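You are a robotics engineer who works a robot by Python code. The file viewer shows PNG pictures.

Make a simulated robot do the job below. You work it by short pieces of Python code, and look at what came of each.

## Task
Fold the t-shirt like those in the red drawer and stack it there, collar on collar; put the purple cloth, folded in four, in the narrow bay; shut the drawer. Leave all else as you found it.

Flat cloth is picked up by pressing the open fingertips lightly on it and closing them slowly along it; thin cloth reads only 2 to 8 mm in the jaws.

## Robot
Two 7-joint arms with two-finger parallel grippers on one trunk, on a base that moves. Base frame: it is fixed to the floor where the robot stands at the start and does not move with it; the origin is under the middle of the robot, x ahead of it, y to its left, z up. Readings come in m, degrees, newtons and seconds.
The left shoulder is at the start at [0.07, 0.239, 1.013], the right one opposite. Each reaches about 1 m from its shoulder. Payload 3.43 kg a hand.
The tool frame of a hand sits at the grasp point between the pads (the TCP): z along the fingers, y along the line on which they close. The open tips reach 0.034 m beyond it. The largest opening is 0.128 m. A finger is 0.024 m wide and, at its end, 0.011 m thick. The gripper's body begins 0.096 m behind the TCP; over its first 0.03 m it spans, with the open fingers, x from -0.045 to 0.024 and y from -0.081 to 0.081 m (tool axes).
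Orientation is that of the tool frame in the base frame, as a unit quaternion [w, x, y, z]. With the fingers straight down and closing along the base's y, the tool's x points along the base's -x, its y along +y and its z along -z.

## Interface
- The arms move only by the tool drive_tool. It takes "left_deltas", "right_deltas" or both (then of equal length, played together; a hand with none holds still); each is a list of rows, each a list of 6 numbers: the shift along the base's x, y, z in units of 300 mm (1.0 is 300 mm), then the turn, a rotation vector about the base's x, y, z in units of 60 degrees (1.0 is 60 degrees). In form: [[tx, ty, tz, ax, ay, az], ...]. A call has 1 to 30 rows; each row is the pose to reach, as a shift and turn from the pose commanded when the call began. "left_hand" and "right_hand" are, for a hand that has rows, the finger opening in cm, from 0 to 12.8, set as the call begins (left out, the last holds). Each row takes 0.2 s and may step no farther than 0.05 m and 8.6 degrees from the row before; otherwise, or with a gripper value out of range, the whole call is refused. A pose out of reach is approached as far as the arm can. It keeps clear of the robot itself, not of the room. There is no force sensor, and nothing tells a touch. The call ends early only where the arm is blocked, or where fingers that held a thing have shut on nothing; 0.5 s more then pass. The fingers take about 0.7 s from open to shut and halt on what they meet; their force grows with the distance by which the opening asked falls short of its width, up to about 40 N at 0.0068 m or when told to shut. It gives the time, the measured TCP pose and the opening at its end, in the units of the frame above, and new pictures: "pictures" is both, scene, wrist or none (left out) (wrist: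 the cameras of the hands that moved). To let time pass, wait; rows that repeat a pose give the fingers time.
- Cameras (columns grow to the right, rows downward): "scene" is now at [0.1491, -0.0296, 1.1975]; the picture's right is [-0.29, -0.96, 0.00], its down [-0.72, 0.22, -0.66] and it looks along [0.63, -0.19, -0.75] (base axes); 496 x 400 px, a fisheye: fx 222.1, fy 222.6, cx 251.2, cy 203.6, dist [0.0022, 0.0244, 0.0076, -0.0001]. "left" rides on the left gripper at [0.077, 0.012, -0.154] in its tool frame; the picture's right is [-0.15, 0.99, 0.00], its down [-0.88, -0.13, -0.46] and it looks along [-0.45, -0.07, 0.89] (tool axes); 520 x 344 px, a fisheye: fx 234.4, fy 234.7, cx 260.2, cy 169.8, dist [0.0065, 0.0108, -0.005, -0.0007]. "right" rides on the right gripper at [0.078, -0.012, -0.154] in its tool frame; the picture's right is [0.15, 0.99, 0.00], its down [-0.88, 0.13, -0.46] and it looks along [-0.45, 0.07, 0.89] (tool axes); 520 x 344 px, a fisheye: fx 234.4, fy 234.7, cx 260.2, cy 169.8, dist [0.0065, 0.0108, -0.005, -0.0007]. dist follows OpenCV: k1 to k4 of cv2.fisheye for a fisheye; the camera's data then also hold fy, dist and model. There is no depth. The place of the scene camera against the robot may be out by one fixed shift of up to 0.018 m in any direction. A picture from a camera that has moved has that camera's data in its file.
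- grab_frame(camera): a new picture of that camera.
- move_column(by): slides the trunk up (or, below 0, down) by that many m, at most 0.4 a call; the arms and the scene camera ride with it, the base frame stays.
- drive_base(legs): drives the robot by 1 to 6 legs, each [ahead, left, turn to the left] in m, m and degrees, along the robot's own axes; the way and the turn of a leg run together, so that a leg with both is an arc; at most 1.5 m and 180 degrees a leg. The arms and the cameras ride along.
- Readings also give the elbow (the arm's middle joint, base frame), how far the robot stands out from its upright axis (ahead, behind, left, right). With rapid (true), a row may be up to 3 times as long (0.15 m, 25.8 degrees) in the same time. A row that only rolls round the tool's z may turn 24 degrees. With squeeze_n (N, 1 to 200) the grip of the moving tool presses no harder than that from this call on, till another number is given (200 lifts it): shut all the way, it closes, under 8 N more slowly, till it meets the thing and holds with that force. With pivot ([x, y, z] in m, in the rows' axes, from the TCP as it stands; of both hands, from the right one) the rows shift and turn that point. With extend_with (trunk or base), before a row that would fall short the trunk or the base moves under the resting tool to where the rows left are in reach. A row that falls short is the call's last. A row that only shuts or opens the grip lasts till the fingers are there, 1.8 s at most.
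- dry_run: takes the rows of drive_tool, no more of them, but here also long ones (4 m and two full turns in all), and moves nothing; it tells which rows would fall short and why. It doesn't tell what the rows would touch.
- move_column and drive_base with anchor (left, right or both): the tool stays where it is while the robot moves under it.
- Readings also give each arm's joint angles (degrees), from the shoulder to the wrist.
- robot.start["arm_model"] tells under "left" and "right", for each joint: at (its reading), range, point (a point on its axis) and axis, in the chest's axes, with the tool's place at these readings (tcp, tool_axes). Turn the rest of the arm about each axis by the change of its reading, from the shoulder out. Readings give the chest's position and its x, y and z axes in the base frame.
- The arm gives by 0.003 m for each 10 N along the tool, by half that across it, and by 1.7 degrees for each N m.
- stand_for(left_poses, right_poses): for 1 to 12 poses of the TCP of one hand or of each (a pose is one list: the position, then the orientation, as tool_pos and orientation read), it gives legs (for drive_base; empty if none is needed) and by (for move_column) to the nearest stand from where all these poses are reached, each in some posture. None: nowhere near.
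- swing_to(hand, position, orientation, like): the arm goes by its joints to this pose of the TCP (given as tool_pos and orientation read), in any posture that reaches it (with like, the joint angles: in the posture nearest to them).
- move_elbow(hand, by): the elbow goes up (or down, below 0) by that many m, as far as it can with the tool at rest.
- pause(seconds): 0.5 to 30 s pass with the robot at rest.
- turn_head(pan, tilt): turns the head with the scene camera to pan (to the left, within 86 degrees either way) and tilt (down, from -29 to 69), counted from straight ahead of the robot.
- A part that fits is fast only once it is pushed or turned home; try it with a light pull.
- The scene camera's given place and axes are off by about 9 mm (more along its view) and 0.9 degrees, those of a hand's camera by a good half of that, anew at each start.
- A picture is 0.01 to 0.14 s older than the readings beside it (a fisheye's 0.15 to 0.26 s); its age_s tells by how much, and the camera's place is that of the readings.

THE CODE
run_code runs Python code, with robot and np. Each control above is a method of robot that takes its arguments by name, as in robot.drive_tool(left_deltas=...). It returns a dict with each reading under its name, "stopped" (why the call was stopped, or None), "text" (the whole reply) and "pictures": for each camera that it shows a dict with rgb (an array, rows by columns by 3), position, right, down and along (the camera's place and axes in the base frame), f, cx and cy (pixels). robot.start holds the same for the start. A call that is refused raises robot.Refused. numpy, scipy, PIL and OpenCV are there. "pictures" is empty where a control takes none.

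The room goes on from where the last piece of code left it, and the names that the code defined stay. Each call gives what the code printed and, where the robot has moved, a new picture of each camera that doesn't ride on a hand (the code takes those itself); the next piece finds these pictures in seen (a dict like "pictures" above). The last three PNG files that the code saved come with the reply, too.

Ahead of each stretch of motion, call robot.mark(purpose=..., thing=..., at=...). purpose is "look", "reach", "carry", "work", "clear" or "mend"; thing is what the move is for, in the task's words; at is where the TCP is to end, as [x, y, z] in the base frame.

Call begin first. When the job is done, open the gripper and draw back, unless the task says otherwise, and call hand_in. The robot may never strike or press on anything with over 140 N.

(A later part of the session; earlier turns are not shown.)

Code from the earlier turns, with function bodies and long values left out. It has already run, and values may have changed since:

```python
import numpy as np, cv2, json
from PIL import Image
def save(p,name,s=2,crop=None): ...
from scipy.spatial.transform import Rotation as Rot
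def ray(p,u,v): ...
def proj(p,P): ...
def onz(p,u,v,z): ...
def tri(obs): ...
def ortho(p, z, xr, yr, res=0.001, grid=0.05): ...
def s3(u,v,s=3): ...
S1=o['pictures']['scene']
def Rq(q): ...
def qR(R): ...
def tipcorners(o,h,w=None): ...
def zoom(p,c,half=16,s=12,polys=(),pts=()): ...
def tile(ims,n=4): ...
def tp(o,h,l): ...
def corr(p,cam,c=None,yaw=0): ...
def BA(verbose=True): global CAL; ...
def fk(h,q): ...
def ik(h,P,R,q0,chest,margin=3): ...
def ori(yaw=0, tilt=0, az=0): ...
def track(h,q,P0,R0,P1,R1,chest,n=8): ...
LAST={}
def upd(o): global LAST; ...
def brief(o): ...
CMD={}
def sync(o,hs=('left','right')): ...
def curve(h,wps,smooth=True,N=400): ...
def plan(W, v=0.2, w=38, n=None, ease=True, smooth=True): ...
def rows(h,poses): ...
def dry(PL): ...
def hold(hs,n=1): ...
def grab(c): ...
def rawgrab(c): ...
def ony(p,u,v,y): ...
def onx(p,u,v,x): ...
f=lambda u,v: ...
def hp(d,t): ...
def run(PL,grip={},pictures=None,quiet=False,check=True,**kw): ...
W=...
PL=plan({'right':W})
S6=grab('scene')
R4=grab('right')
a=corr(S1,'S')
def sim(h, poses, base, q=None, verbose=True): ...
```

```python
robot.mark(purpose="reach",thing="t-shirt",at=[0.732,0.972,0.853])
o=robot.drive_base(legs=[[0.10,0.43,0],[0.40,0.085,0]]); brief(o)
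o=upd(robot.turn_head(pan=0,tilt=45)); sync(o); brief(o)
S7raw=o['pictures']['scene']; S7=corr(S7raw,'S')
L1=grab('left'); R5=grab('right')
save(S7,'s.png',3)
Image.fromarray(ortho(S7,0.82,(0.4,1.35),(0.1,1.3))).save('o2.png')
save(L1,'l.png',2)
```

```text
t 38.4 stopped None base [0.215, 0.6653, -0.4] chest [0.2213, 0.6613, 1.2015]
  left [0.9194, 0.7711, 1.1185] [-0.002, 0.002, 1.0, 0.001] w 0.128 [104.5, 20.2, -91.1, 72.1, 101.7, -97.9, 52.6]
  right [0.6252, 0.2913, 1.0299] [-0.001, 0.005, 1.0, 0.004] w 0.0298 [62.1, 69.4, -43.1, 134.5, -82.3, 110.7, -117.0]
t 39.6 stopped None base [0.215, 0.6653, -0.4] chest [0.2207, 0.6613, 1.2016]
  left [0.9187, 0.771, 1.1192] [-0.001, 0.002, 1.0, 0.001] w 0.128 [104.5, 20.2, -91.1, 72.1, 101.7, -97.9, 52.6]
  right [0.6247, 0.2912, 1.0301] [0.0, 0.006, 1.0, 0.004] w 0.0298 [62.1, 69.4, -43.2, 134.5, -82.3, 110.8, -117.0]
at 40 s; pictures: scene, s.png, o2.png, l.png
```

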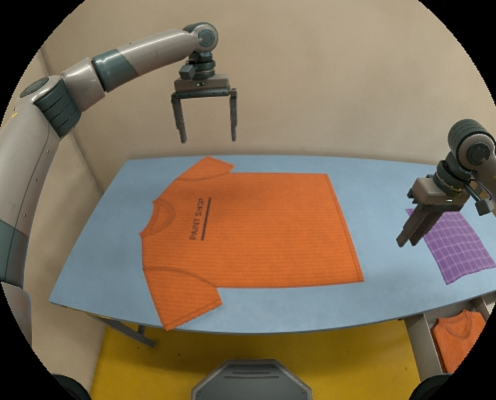

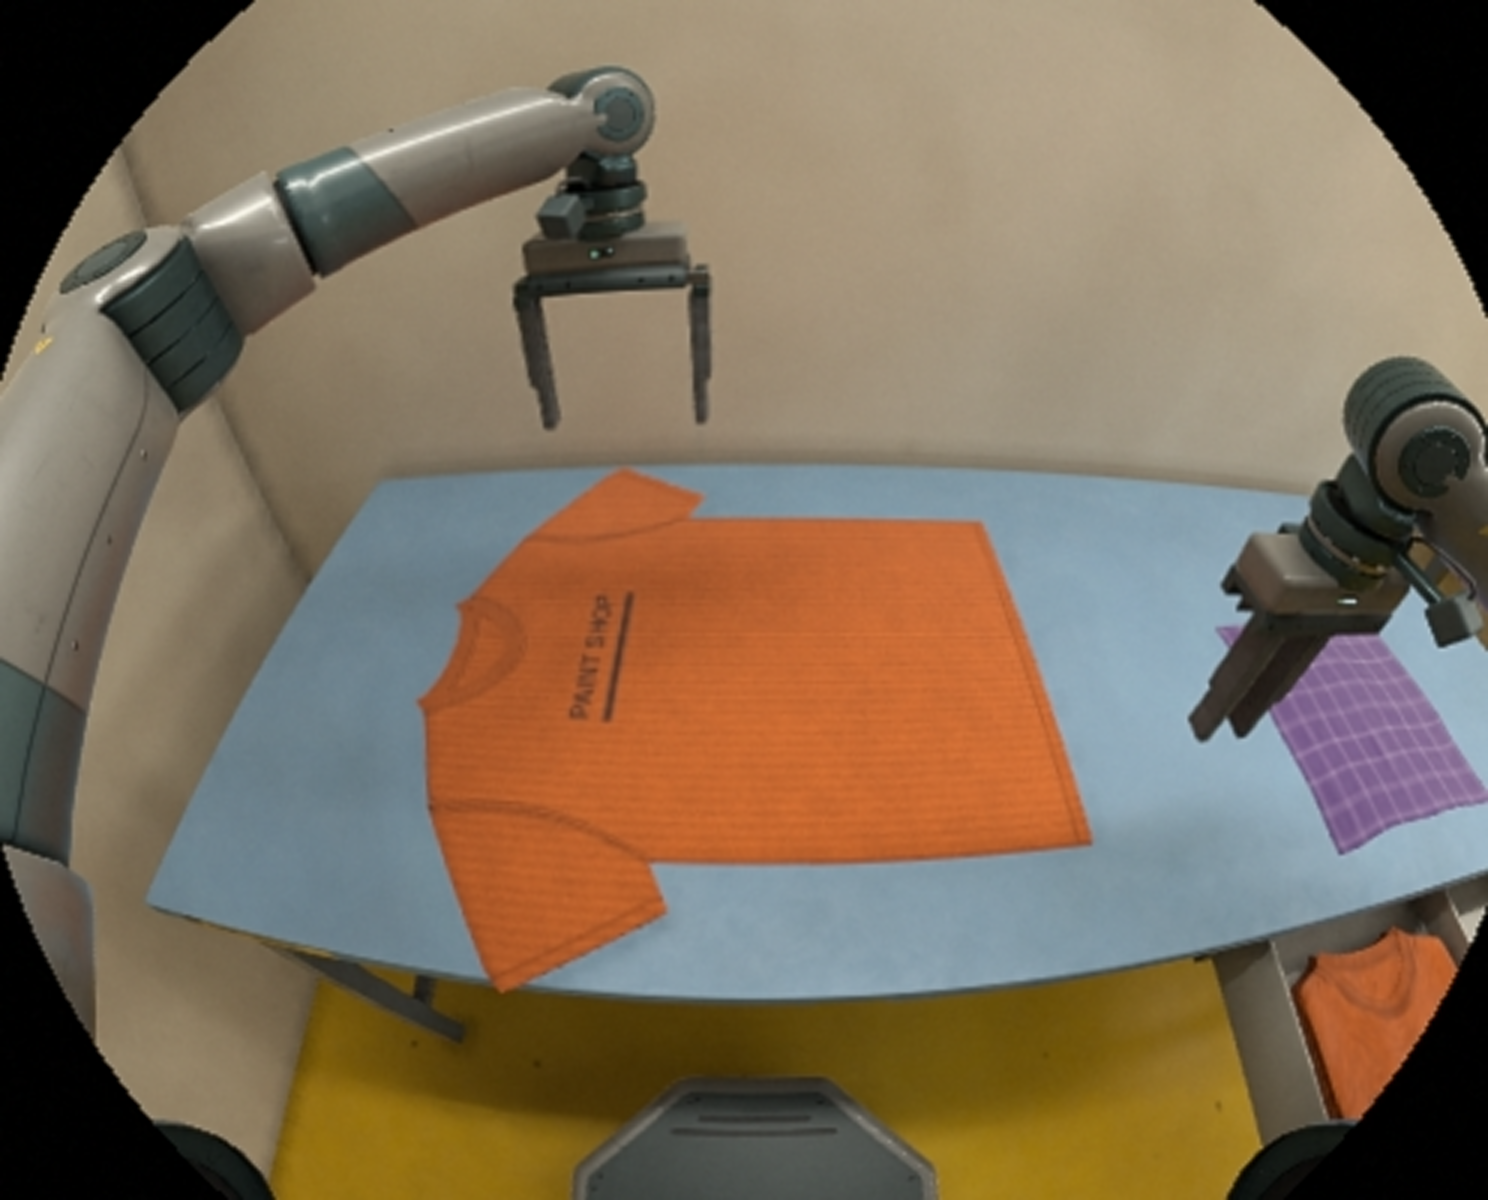

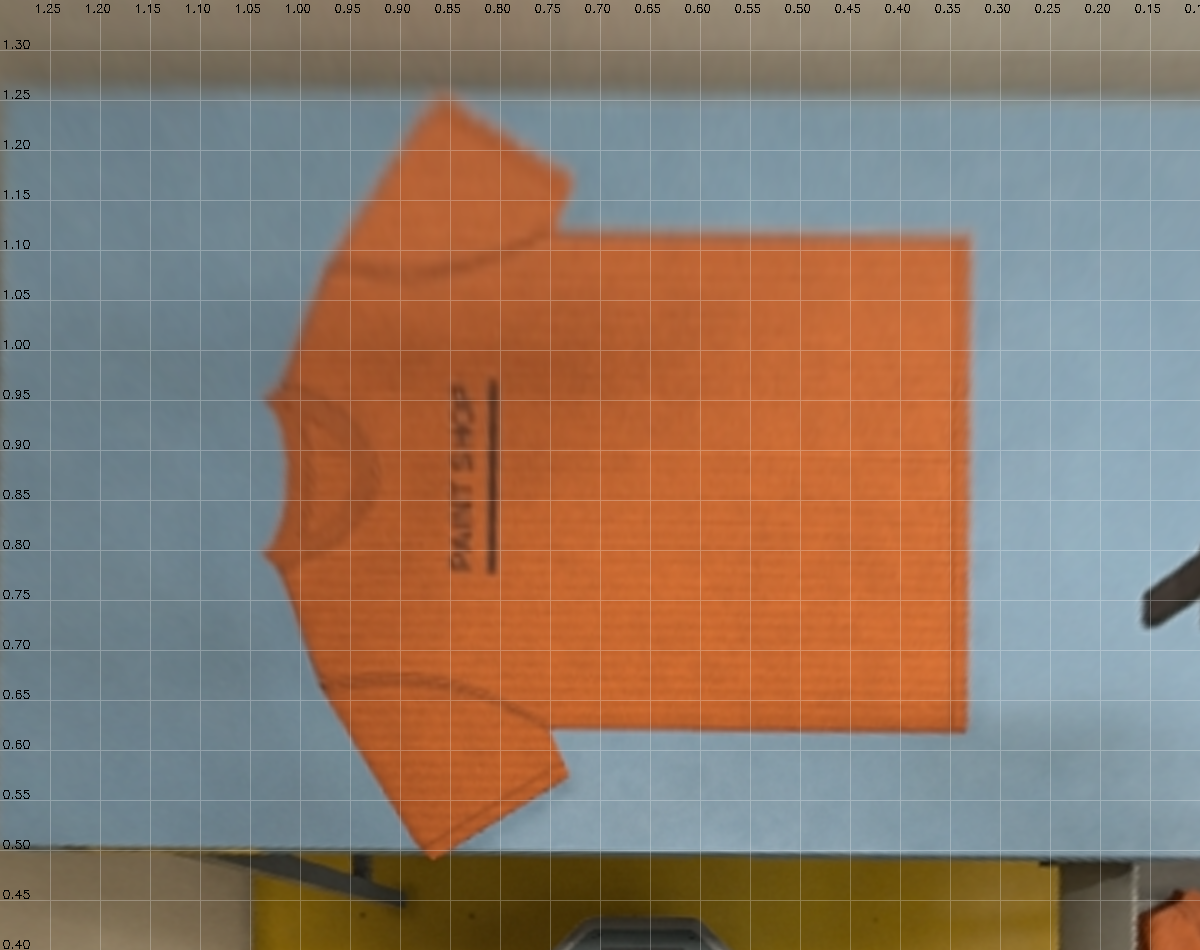

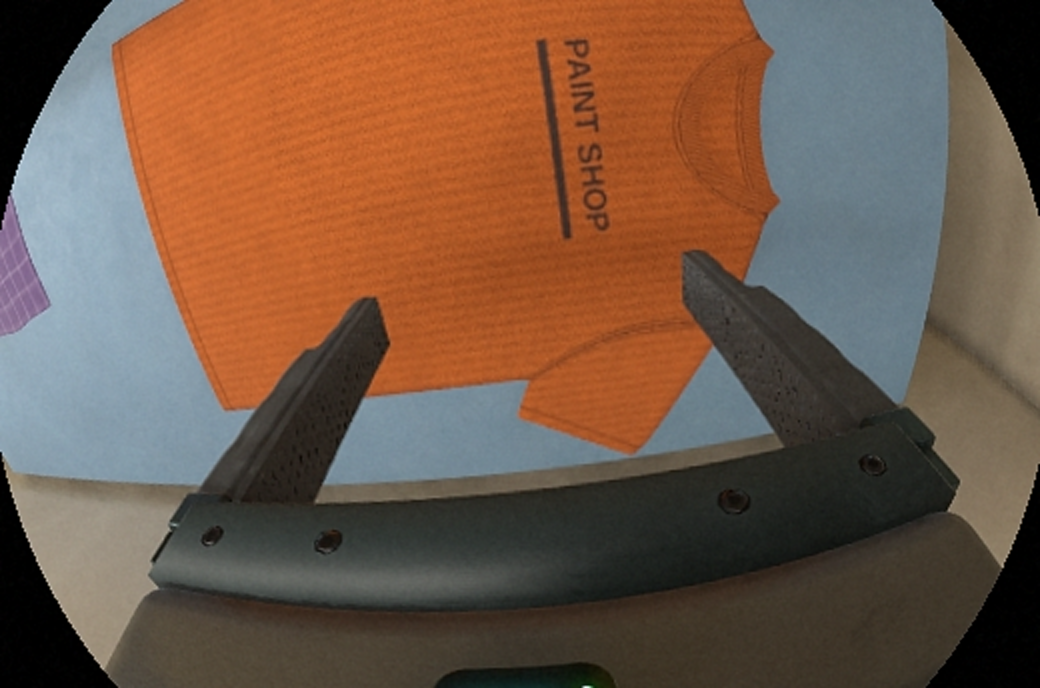

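```python
RY=ori(-90)
gL=np.array([0.737,0.975,0.853]); gR=np.array([0.730,0.356,0.853])
up=lambda z:np.array([0,0,z])
robot.mark(purpose="reach",thing="t-shirt",at=list(gL))
PL=plan({'left':[(gL+up(0.02),RY)],'right':[(gR+up(0.02),RY)]})
o=run(PL,grip={'left':5.0,'right':5.0})
L2raw=rawgrab('left');R6raw=rawgrab('right');L2=corr(L2raw,'L');R6=corr(R6raw,'R')
save(L2,'l.png',2);save(R6,'r.png',2)
Image.fromarray(np.hstack([ortho(L2,0.819,(0.55,0.95),(0.75,1.1),res=0.0005),ortho(R6,0.819,(0.55,0.95),(0.15,0.5),res=0.0005)])).save('o.png')
```

```text
left pos [0.736, 0.9761, 0.8731] err mm [-1.   1.1  0.1] ang [-0.2  0.   0.2] w 0.0502 q [85.0, 58.1, -98.5, 117.3, 81.5, -79.8, -29.4] chest z 1.2017
right pos [0.7292, 0.3567, 0.8732] err mm [-0.8  0.7  0.2] ang [ 0.  -0.   0.2] w 0.0496 q [55.6, 53.9, -59.6, 118.4, -106.8, 100.3, -32.6] chest z 1.2017
at 44 s; pictures: scene, l.png, r.png, o.png
```

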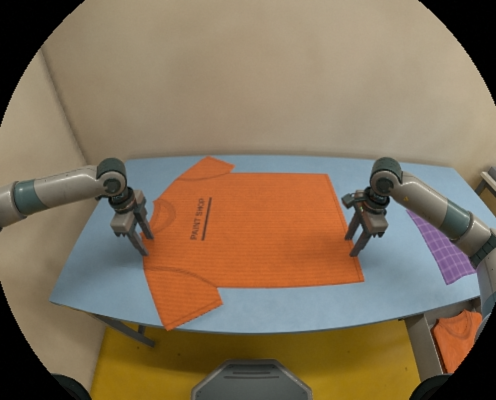

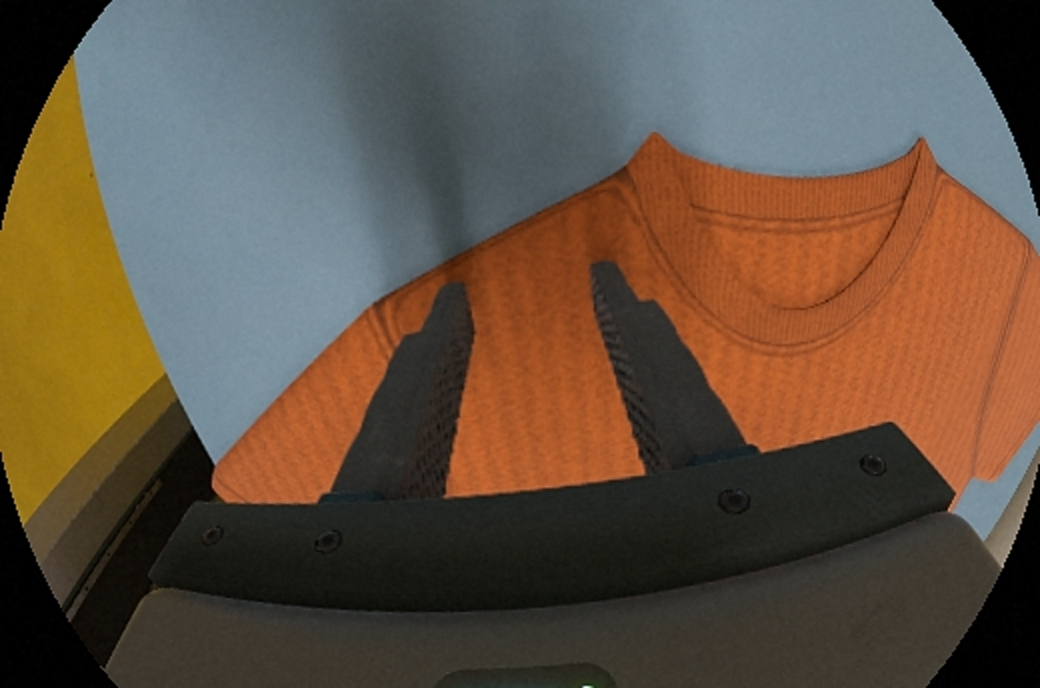

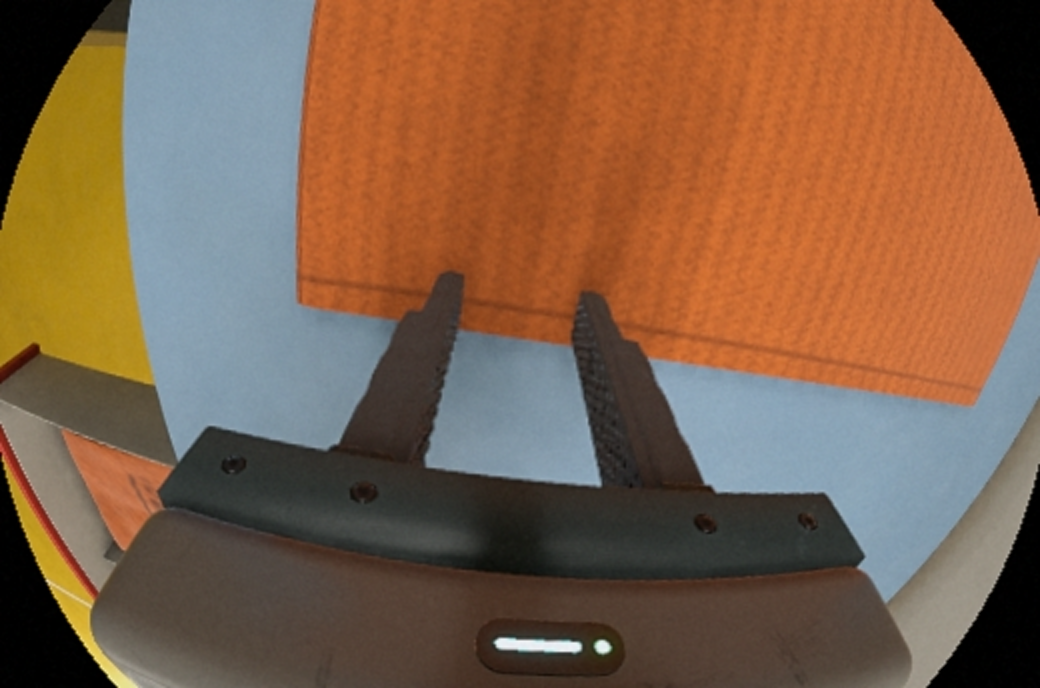

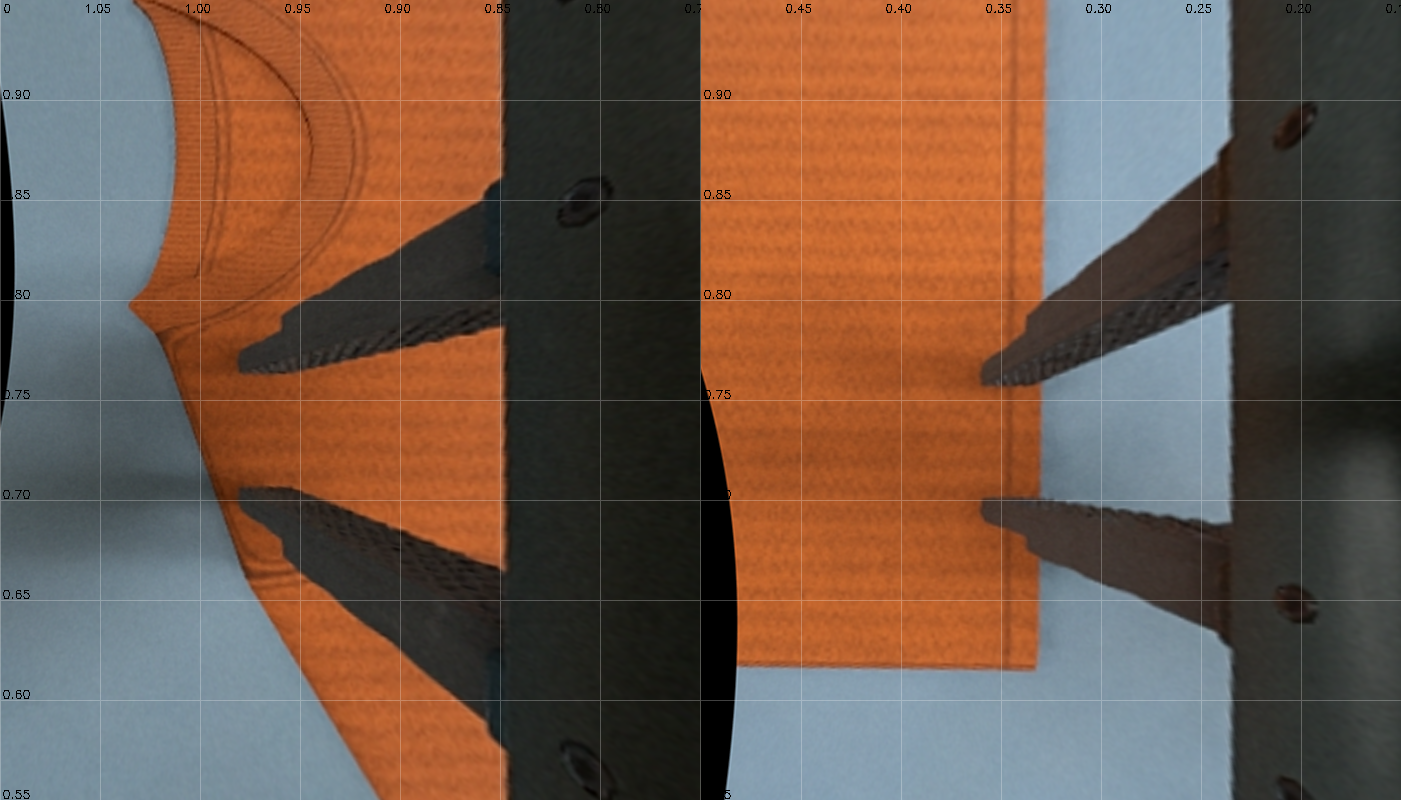

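```python
gR=np.array([0.730,0.353,0.853]); gL=np.array([0.738,0.973,0.853])
o=run(plan({'left':[(gL+up(-0.001),RY)],'right':[(gR+up(-0.001),RY)]},v=0.06))
```

```text
left pos [0.7367, 0.9746, 0.8563] err mm [-1.3  1.6  4.3] ang [-0.1 -0.2  0.2] w 0.0502 q [83.1, 57.4, -98.9, 116.4, 79.7, -78.3, -29.3] chest z 1.2021
right pos [0.73, 0.354, 0.8565] err mm [0.  1.  4.5] ang [ 0.  -0.2 -0. ] w 0.0496 q [54.0, 54.0, -60.3, 117.3, -108.6, 98.3, -33.8] chest z 1.2021
at 45 s; pictures: scene
```

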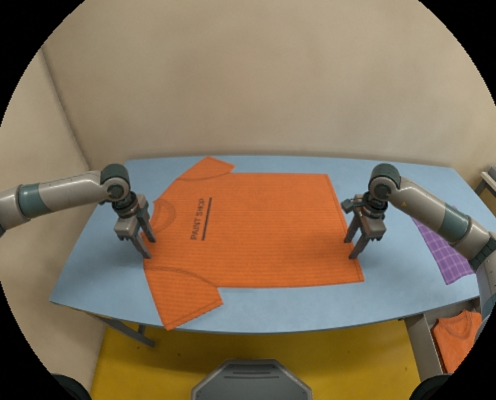

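```python
ZC=0.8564
gR[2]=gL[2]=ZC-0.002
robot.mark(purpose="work",thing="t-shirt",at=list(gL))
PL={'left':[(gL,RY)]*6,'right':[(gR,RY)]*6}
o=run(PL,grip={'left':0,'right':0},squeeze_n=7,check=False); print(o['t'])
l_=grab('left');r_=grab('right')
save(l_,'l.png',4,crop=(130,60,390,270));save(r_,'r.png',4,crop=(130,60,390,270))
```

```text
left pos [0.7375, 0.9733, 0.8566] err mm [-0.5  0.3  2.2] ang [-0.1  0.1  0.1] w 0.0224 q [83.1, 57.3, -98.8, 116.3, 80.0, -78.5, -29.4] chest z 1.2017
right pos [0.7302, 0.3535, 0.8568] err mm [0.2 0.5 2.4] ang [ 0.1 -0.1 -0.2] w 0.0224 q [54.1, 54.1, -60.2, 117.4, -108.5, 98.4, -33.6] chest z 1.2017
47.0
at 47 s; pictures: scene, l.png, r.png
```

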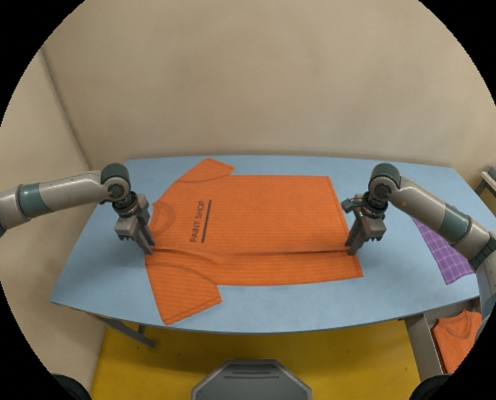

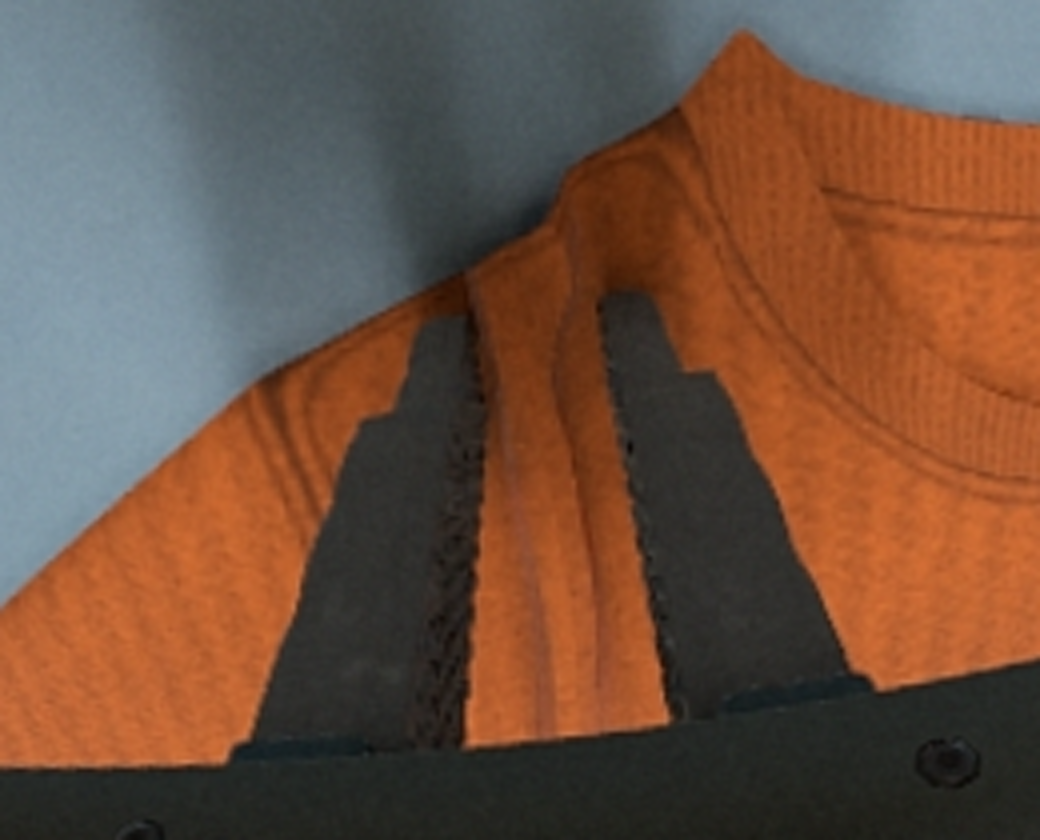

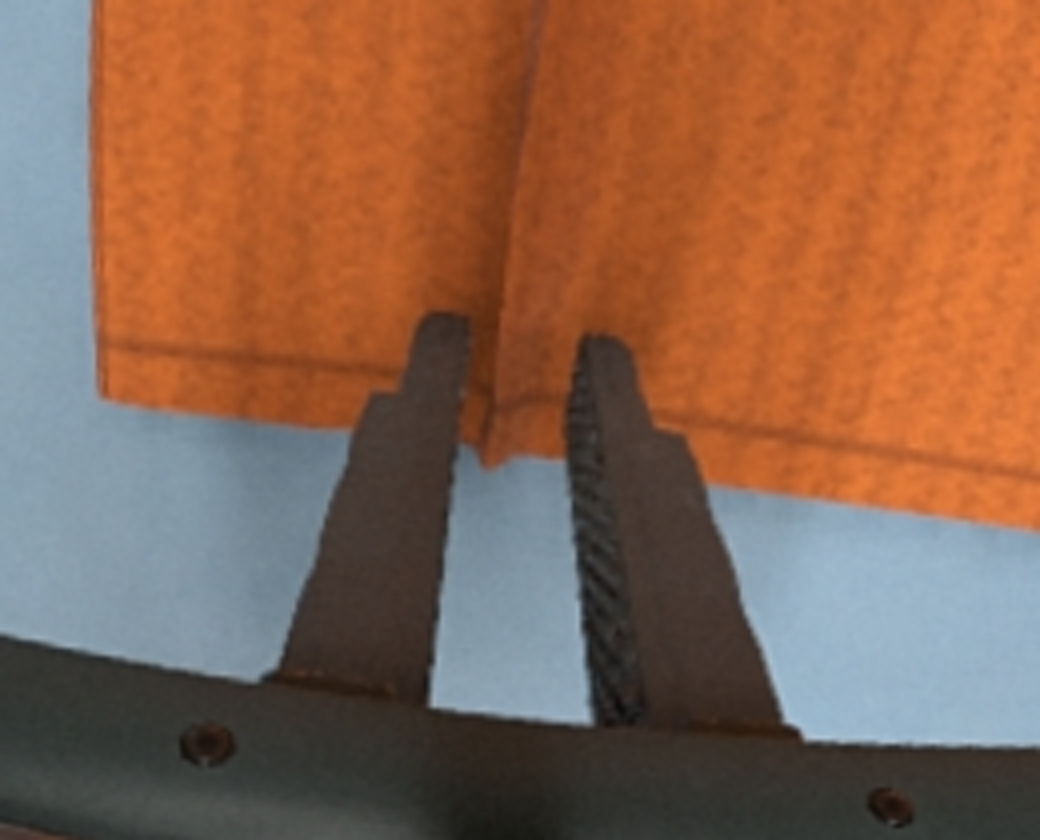

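```python
o=run({'left':[(gL,RY)]*3,'right':[(gR,RY)]*3},grip={'left':0,'right':0},squeeze_n=35,check=False); print(o['t'])
l_=grab('left');r_=grab('right')
save(l_,'l.png',4,crop=(130,60,390,270));save(r_,'r.png',4,crop=(130,60,390,270))
```

```text
left pos [0.7374, 0.9737, 0.8568] err mm [-0.6  0.7  2.4] ang [-0.2 -0.1 -0. ] w 0.0043 q [83.0, 57.5, -98.7, 116.4, 79.9, -78.4, -29.6] chest z 1.2017
right pos [0.7298, 0.3535, 0.8569] err mm [-0.2  0.5  2.5] ang [0.2 0.  0.2] w 0.0037 q [54.1, 54.1, -60.2, 117.4, -108.3, 98.3, -33.9] chest z 1.2017
49.1
at 49 s; pictures: scene, l.png, r.png
```

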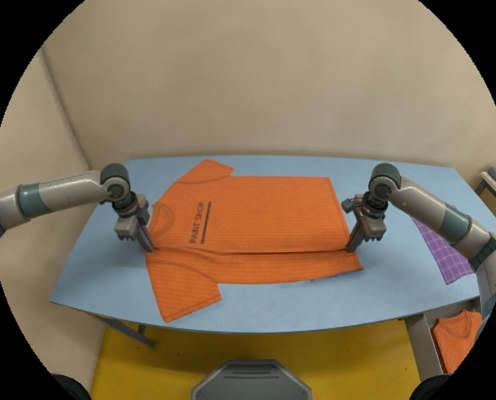

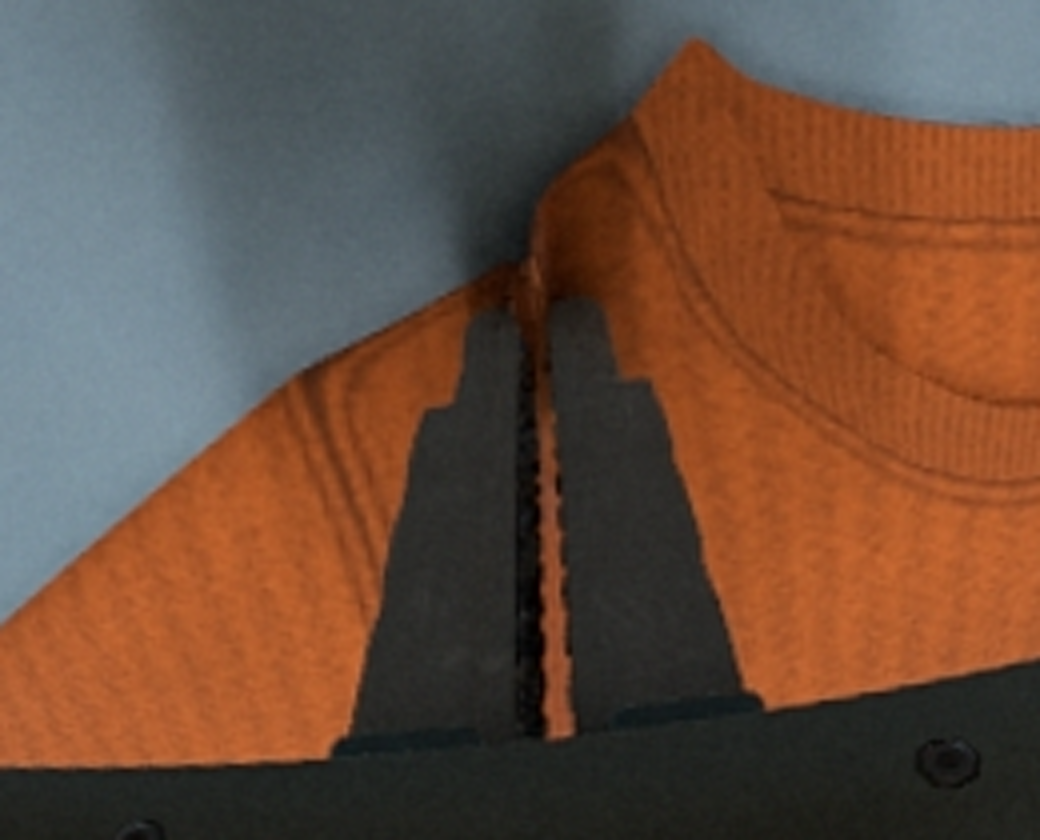

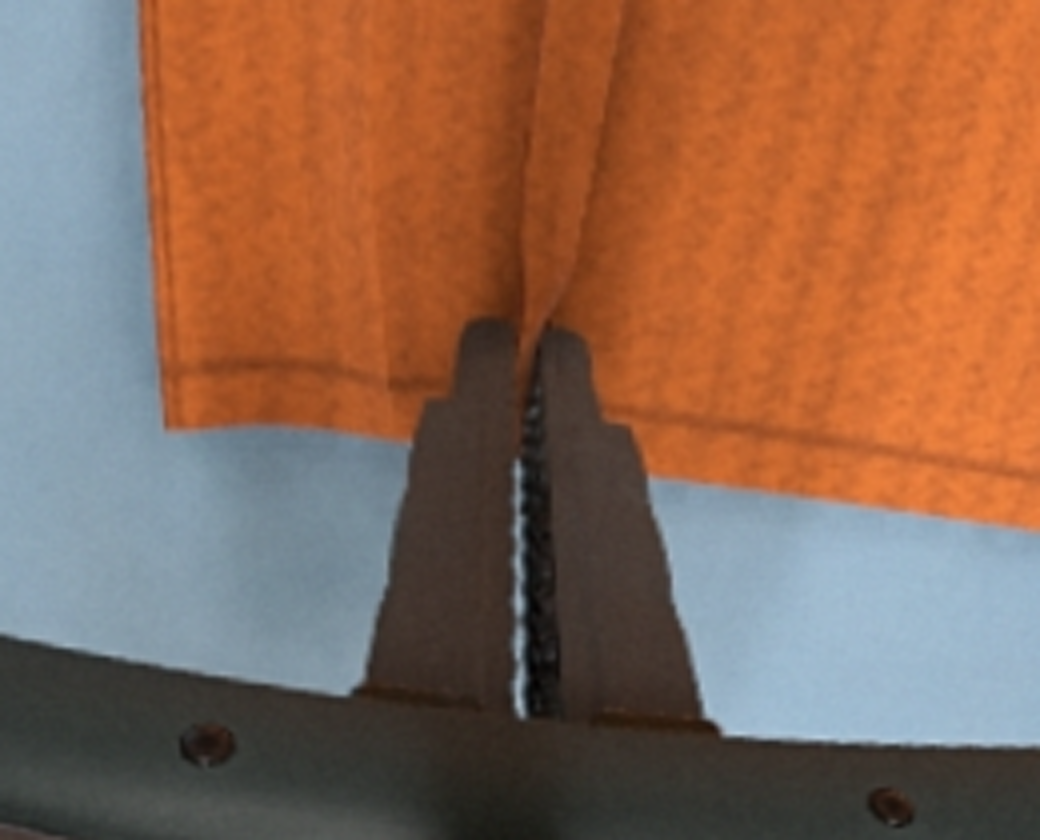

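```python
def tipw(x,y,z,R): return (np.array([x,y,z])-R.apply([0,0,0.034]),R)
def both(pts,yl,yr,dx=0.0):
    return {'left':[tipw(x+dx,yl,z,ori(-90,t)) for x,z,t in pts],'right':[tipw(x-dx,yr,z,ori(-90,t)) for x,z,t in pts]}
W=both([(0.725,0.93,3),(0.68,1.15,20),(0.61,1.35,42)],0.974,0.352,0.002)
PL=plan(W,v=0.17)
robot.mark(purpose="work",thing="t-shirt",at=list(W['left'][-1][0]))
o=run(PL)
s_=grab('scene'); save(s_,'s.png',2)
l_=grab('left');r_=grab('right'); save(l_,'l.png',2);save(r_,'r.png',2)
```

```text
left pos [0.5889, 0.9745, 1.376] err mm [-0.3  0.5  0.7] ang [-0.2  0.4  0.1] w 0.0041 q [142.4, 62.7, -70.7, 131.0, 113.4, -108.0, -16.8] chest z 1.2015
right pos [0.585, 0.3523, 1.3752] err mm [-0.2  0.3 -0.1] ang [ 0.   0.2 -0.3] w 0.0036 q [142.0, 62.3, -69.9, 131.5, -66.4, 107.9, -16.3] chest z 1.2015
at 54 s; pictures: scene, s.png, l.png, r.png
```

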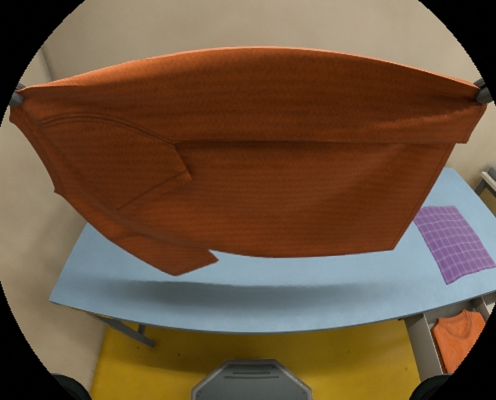

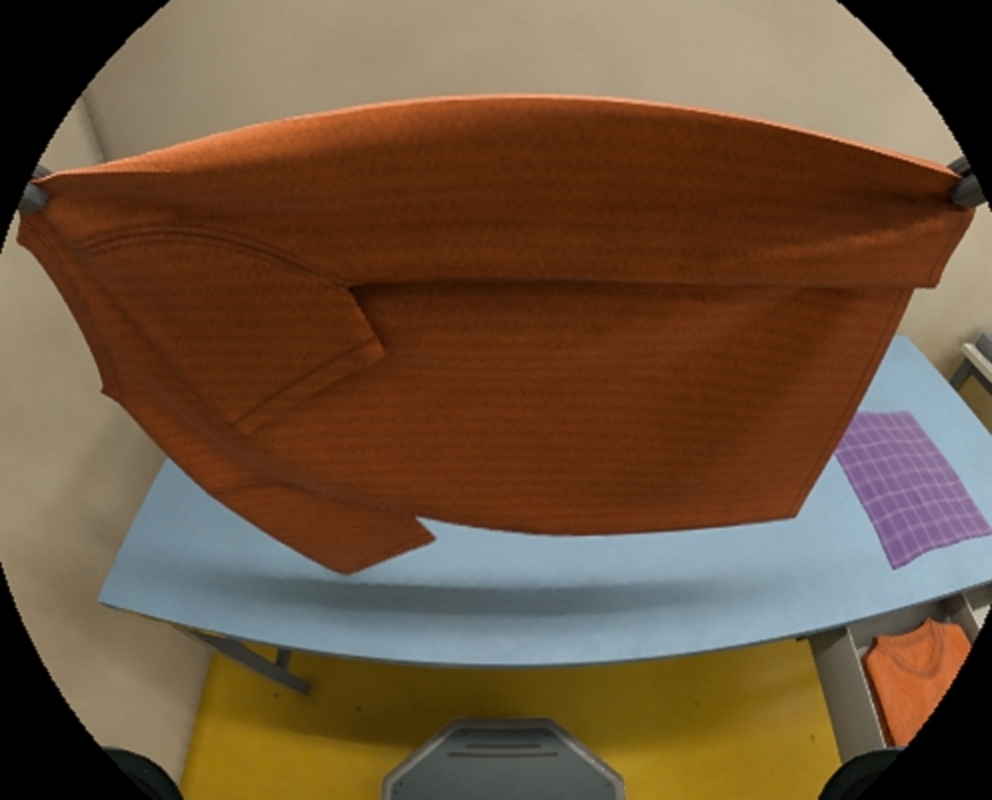

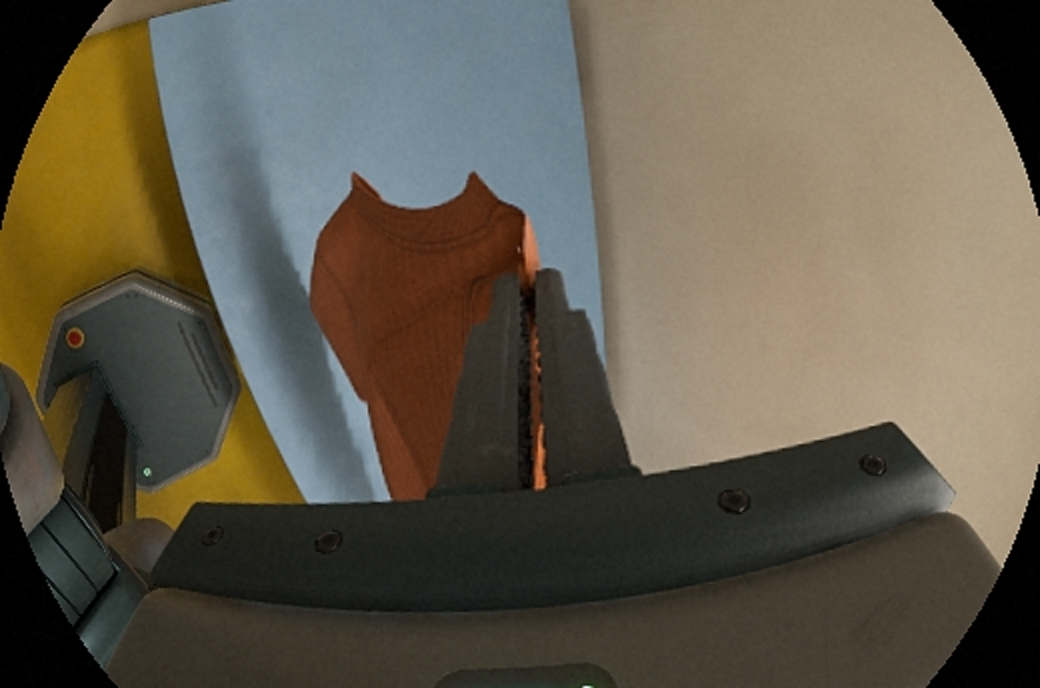

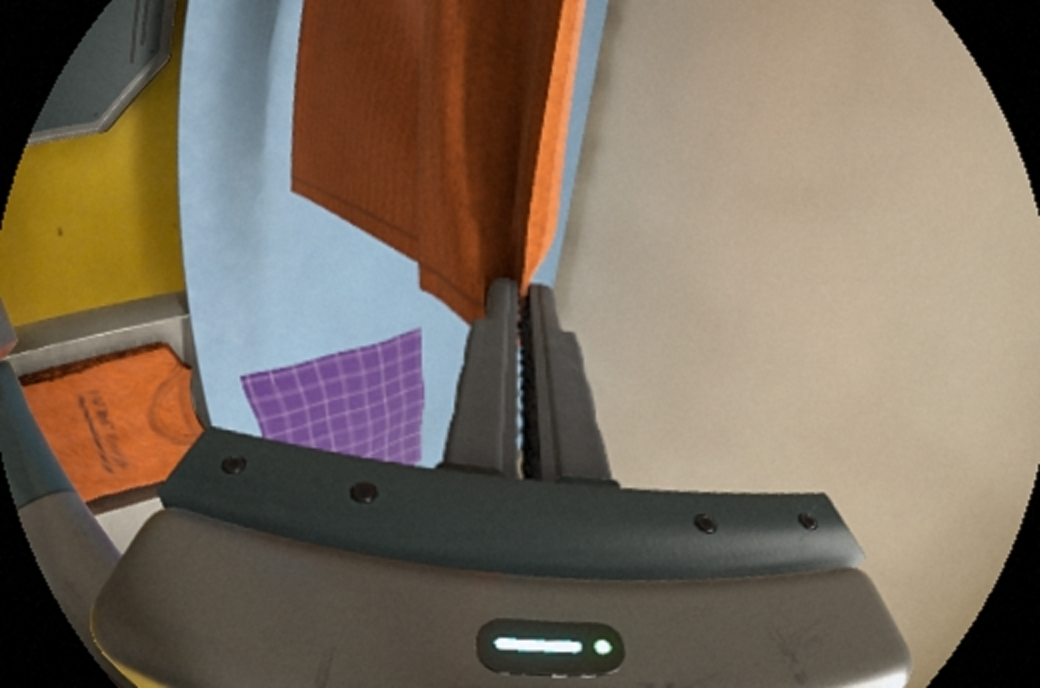

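```python
print('sleeve tip',onx(s_,*s3(349,574,2),0.61),'hem corner',tri([(s_,*s3(795,517,2)),(r_,*s3(291,190,2))]),'flap corner',tri([(s_,*s3(936,287,2)),(r_,*s3(420,288,2))]))
W=both([(0.54,1.34,56),(0.55,1.305,56),(0.66,1.21,38),(0.85,1.03,16),(1.0,0.875,3),(1.045,0.829,0)],0.974,0.352,0.002)
PL=plan(W,v=0.17); dry(PL)
```

```text
sleeve tip [0.61       0.86512299 0.82803203] hem corner (array([0.5978, 0.3332, 0.9905]), [0.0117, 0.0117]) flap corner (array([0.6007, 0.3325, 1.2763]), [0.0016, 0.0016])
DRY 26 left hand would fall short: row 3, 4, 5, 6, 7, 8, 9, 10, 11 (row 3: joint 4 at its end (1 is at the shoulder); short by 0.005 m and 1.0 degrees; another posture of the arm reaches the last pose; with extend_with the robot looks for a place from which the rows are in reach)
right hand would fall short: row 3, 4, 5, 6, 7, 8, 9, 10, 11 (row 3: joint 4 at its end (1 is at the shoulder); short by 0.005 m and 1.0 degrees; another posture of the arm reaches the last pose; with extend_with the robot looks for a place from which the rows are in reach)
at 57 s; pictures: scene
```

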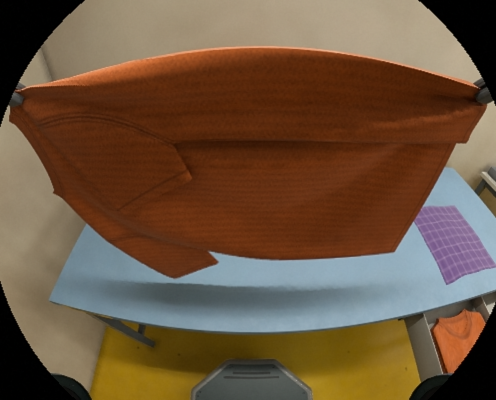

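```python
for xb,t in((0.56,45),(0.56,40),(0.545,45),(0.545,40),(0.53,42)):
    W=both([(xb,1.365,t),(xb+0.005,1.335,t-2),(xb+0.1,1.235,28),(0.85,1.04,12),(1.0,0.885,3),(1.055,0.829,2)],0.974,0.352,0.002)
    print(xb,t); dry(plan(W,v=0.17))
```

```text
0.56 45
DRY 25 every row is in reach
0.56 40
DRY 25 every row is in reach
0.545 45
DRY 26 every row is in reach
0.545 40
DRY 26 every row is in reach
0.53 42
DRY 27 every row is in reach
at 60 s; pictures: scene
```

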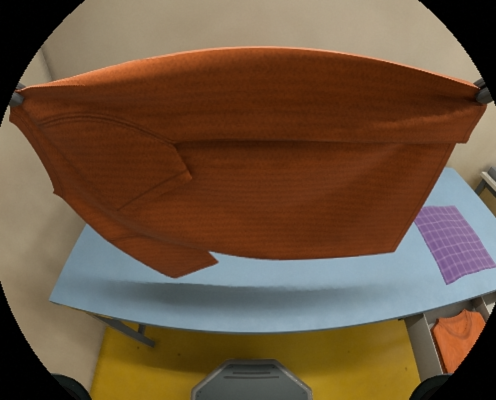

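```python
W1=both([(0.53,1.368,42)],0.974,0.352,0.002)
P1=plan(W1,n=7)
keep=dict(CMD)
for h in P1: CMD[h]=P1[h][-1]
W2=both([(0.545,1.335,40),(0.64,1.235,28),(0.85,1.035,12),(1.0,0.885,3),(1.055,0.829,0)],0.974,0.352,0.002)
P2=plan(W2,v=0.18)
CMD.update(keep)
PL={h:P1[h]+P2[h] for h in P1}; print(len(PL['left']))
robot.mark(purpose="work",thing="t-shirt",at=list(W2['left'][-1][0]))
o=run(PL)
s_=grab('scene'); save(s_,'s.png',3)
Image.fromarray(ortho(s_,0.822,(0.4,1.35),(0.1,1.3))).save('o2.png')
l_=grab('left');r_=grab('right'); Image.fromarray(np.vstack([cv2.resize(x['rgb'],None,fx=2,fy=2,interpolation=cv2.INTER_CUBIC) for x in(l_,r_)])).save('lr.png')
```

```text
30
Traceback (most recent call last):
  File "code31", line 11, in <module>
    o=run(PL)
  File "code20", line 8, in run
    if 'short' in t or 'every row' not in t: raise RuntimeError(t)
                                             ^^^^^^^^^^^^^^^^^^^^^
RuntimeError: left hand would fall short: row 30 (row 30: the arm is stretched; short by 0.011 m and 0.0 degrees; no clear posture reaches the last pose from here; it does with the base 0.1 m ahead and 0.0 to the left; it does with the tool turned by [21.0, -21.0, 0.0] degrees about the base axes; with extend_with the robot looks for a place from which the rows are in reach)
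right hand would fall short: row 30 (row 30: the arm is stretched; short by 0.009 m and 0.0 degrees; no clear posture reaches the last pose from here; it does with the base 0.1 m ahead and 0.0 to the left; it does with the tool turned by [21.0, -21.0, 0.0] degrees about the base axes; with extend_with the robot looks for a place from which the rows are in reach)
at 60 s; pictures: scene
```

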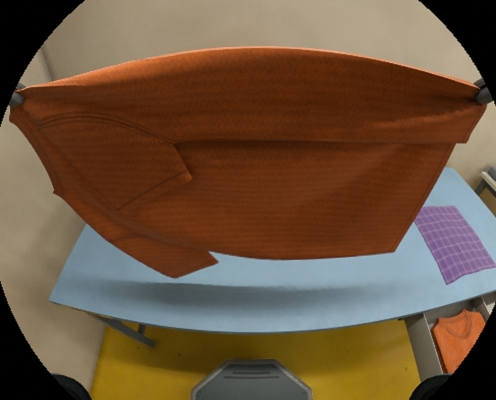

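```python
for h in P1: CMD[h]=P1[h][-1]
W2=both([(0.545,1.335,40),(0.64,1.235,28),(0.85,1.035,12),(1.0,0.885,4),(1.047,0.831,2)],0.974,0.352,0.002)
P2=plan(W2,v=0.18)
CMD.update(keep)
PL={h:P1[h]+P2[h] for h in P1}; print(len(PL['left']))
robot.mark(purpose="work",thing="t-shirt",at=list(W2['left'][-1][0]))
o=run(PL)
def views(z=0.822,xr=(0.4,1.35),yr=(0.1,1.3),res=0.001):
    global s_,l_,r_
    s_=grab('scene'); save(s_,'s.png',3)
    Image.fromarray(ortho(s_,z,xr,yr,res)).save('o2.png')
    l_=grab('left');r_=grab('right'); Image.fromarray(np.vstack([cv2.resize(x['rgb'],None,fx=2,fy=2,interpolation=cv2.INTER_CUBIC) for x in(l_,r_)])).save('lr.png')
views()
```

```text
30
left pos [1.0464, 0.9757, 0.8658] err mm [-1.4  1.7  0.8] ang [ 0.  -0.3 -0.2] w 0.0041 q [83.8, 19.7, -95.2, 31.6, 92.6, -78.7, -77.8] chest z 1.2031
right pos [1.0453, 0.3523, 0.8649] err mm [ 1.5  0.3 -0.1] ang [-0.   0.2  0.2] w 0.0036 q [83.5, 18.2, -94.2, 29.6, -88.1, 79.5, -78.8] chest z 1.2031
at 68 s; pictures: scene, s.png, o2.png, lr.png
```

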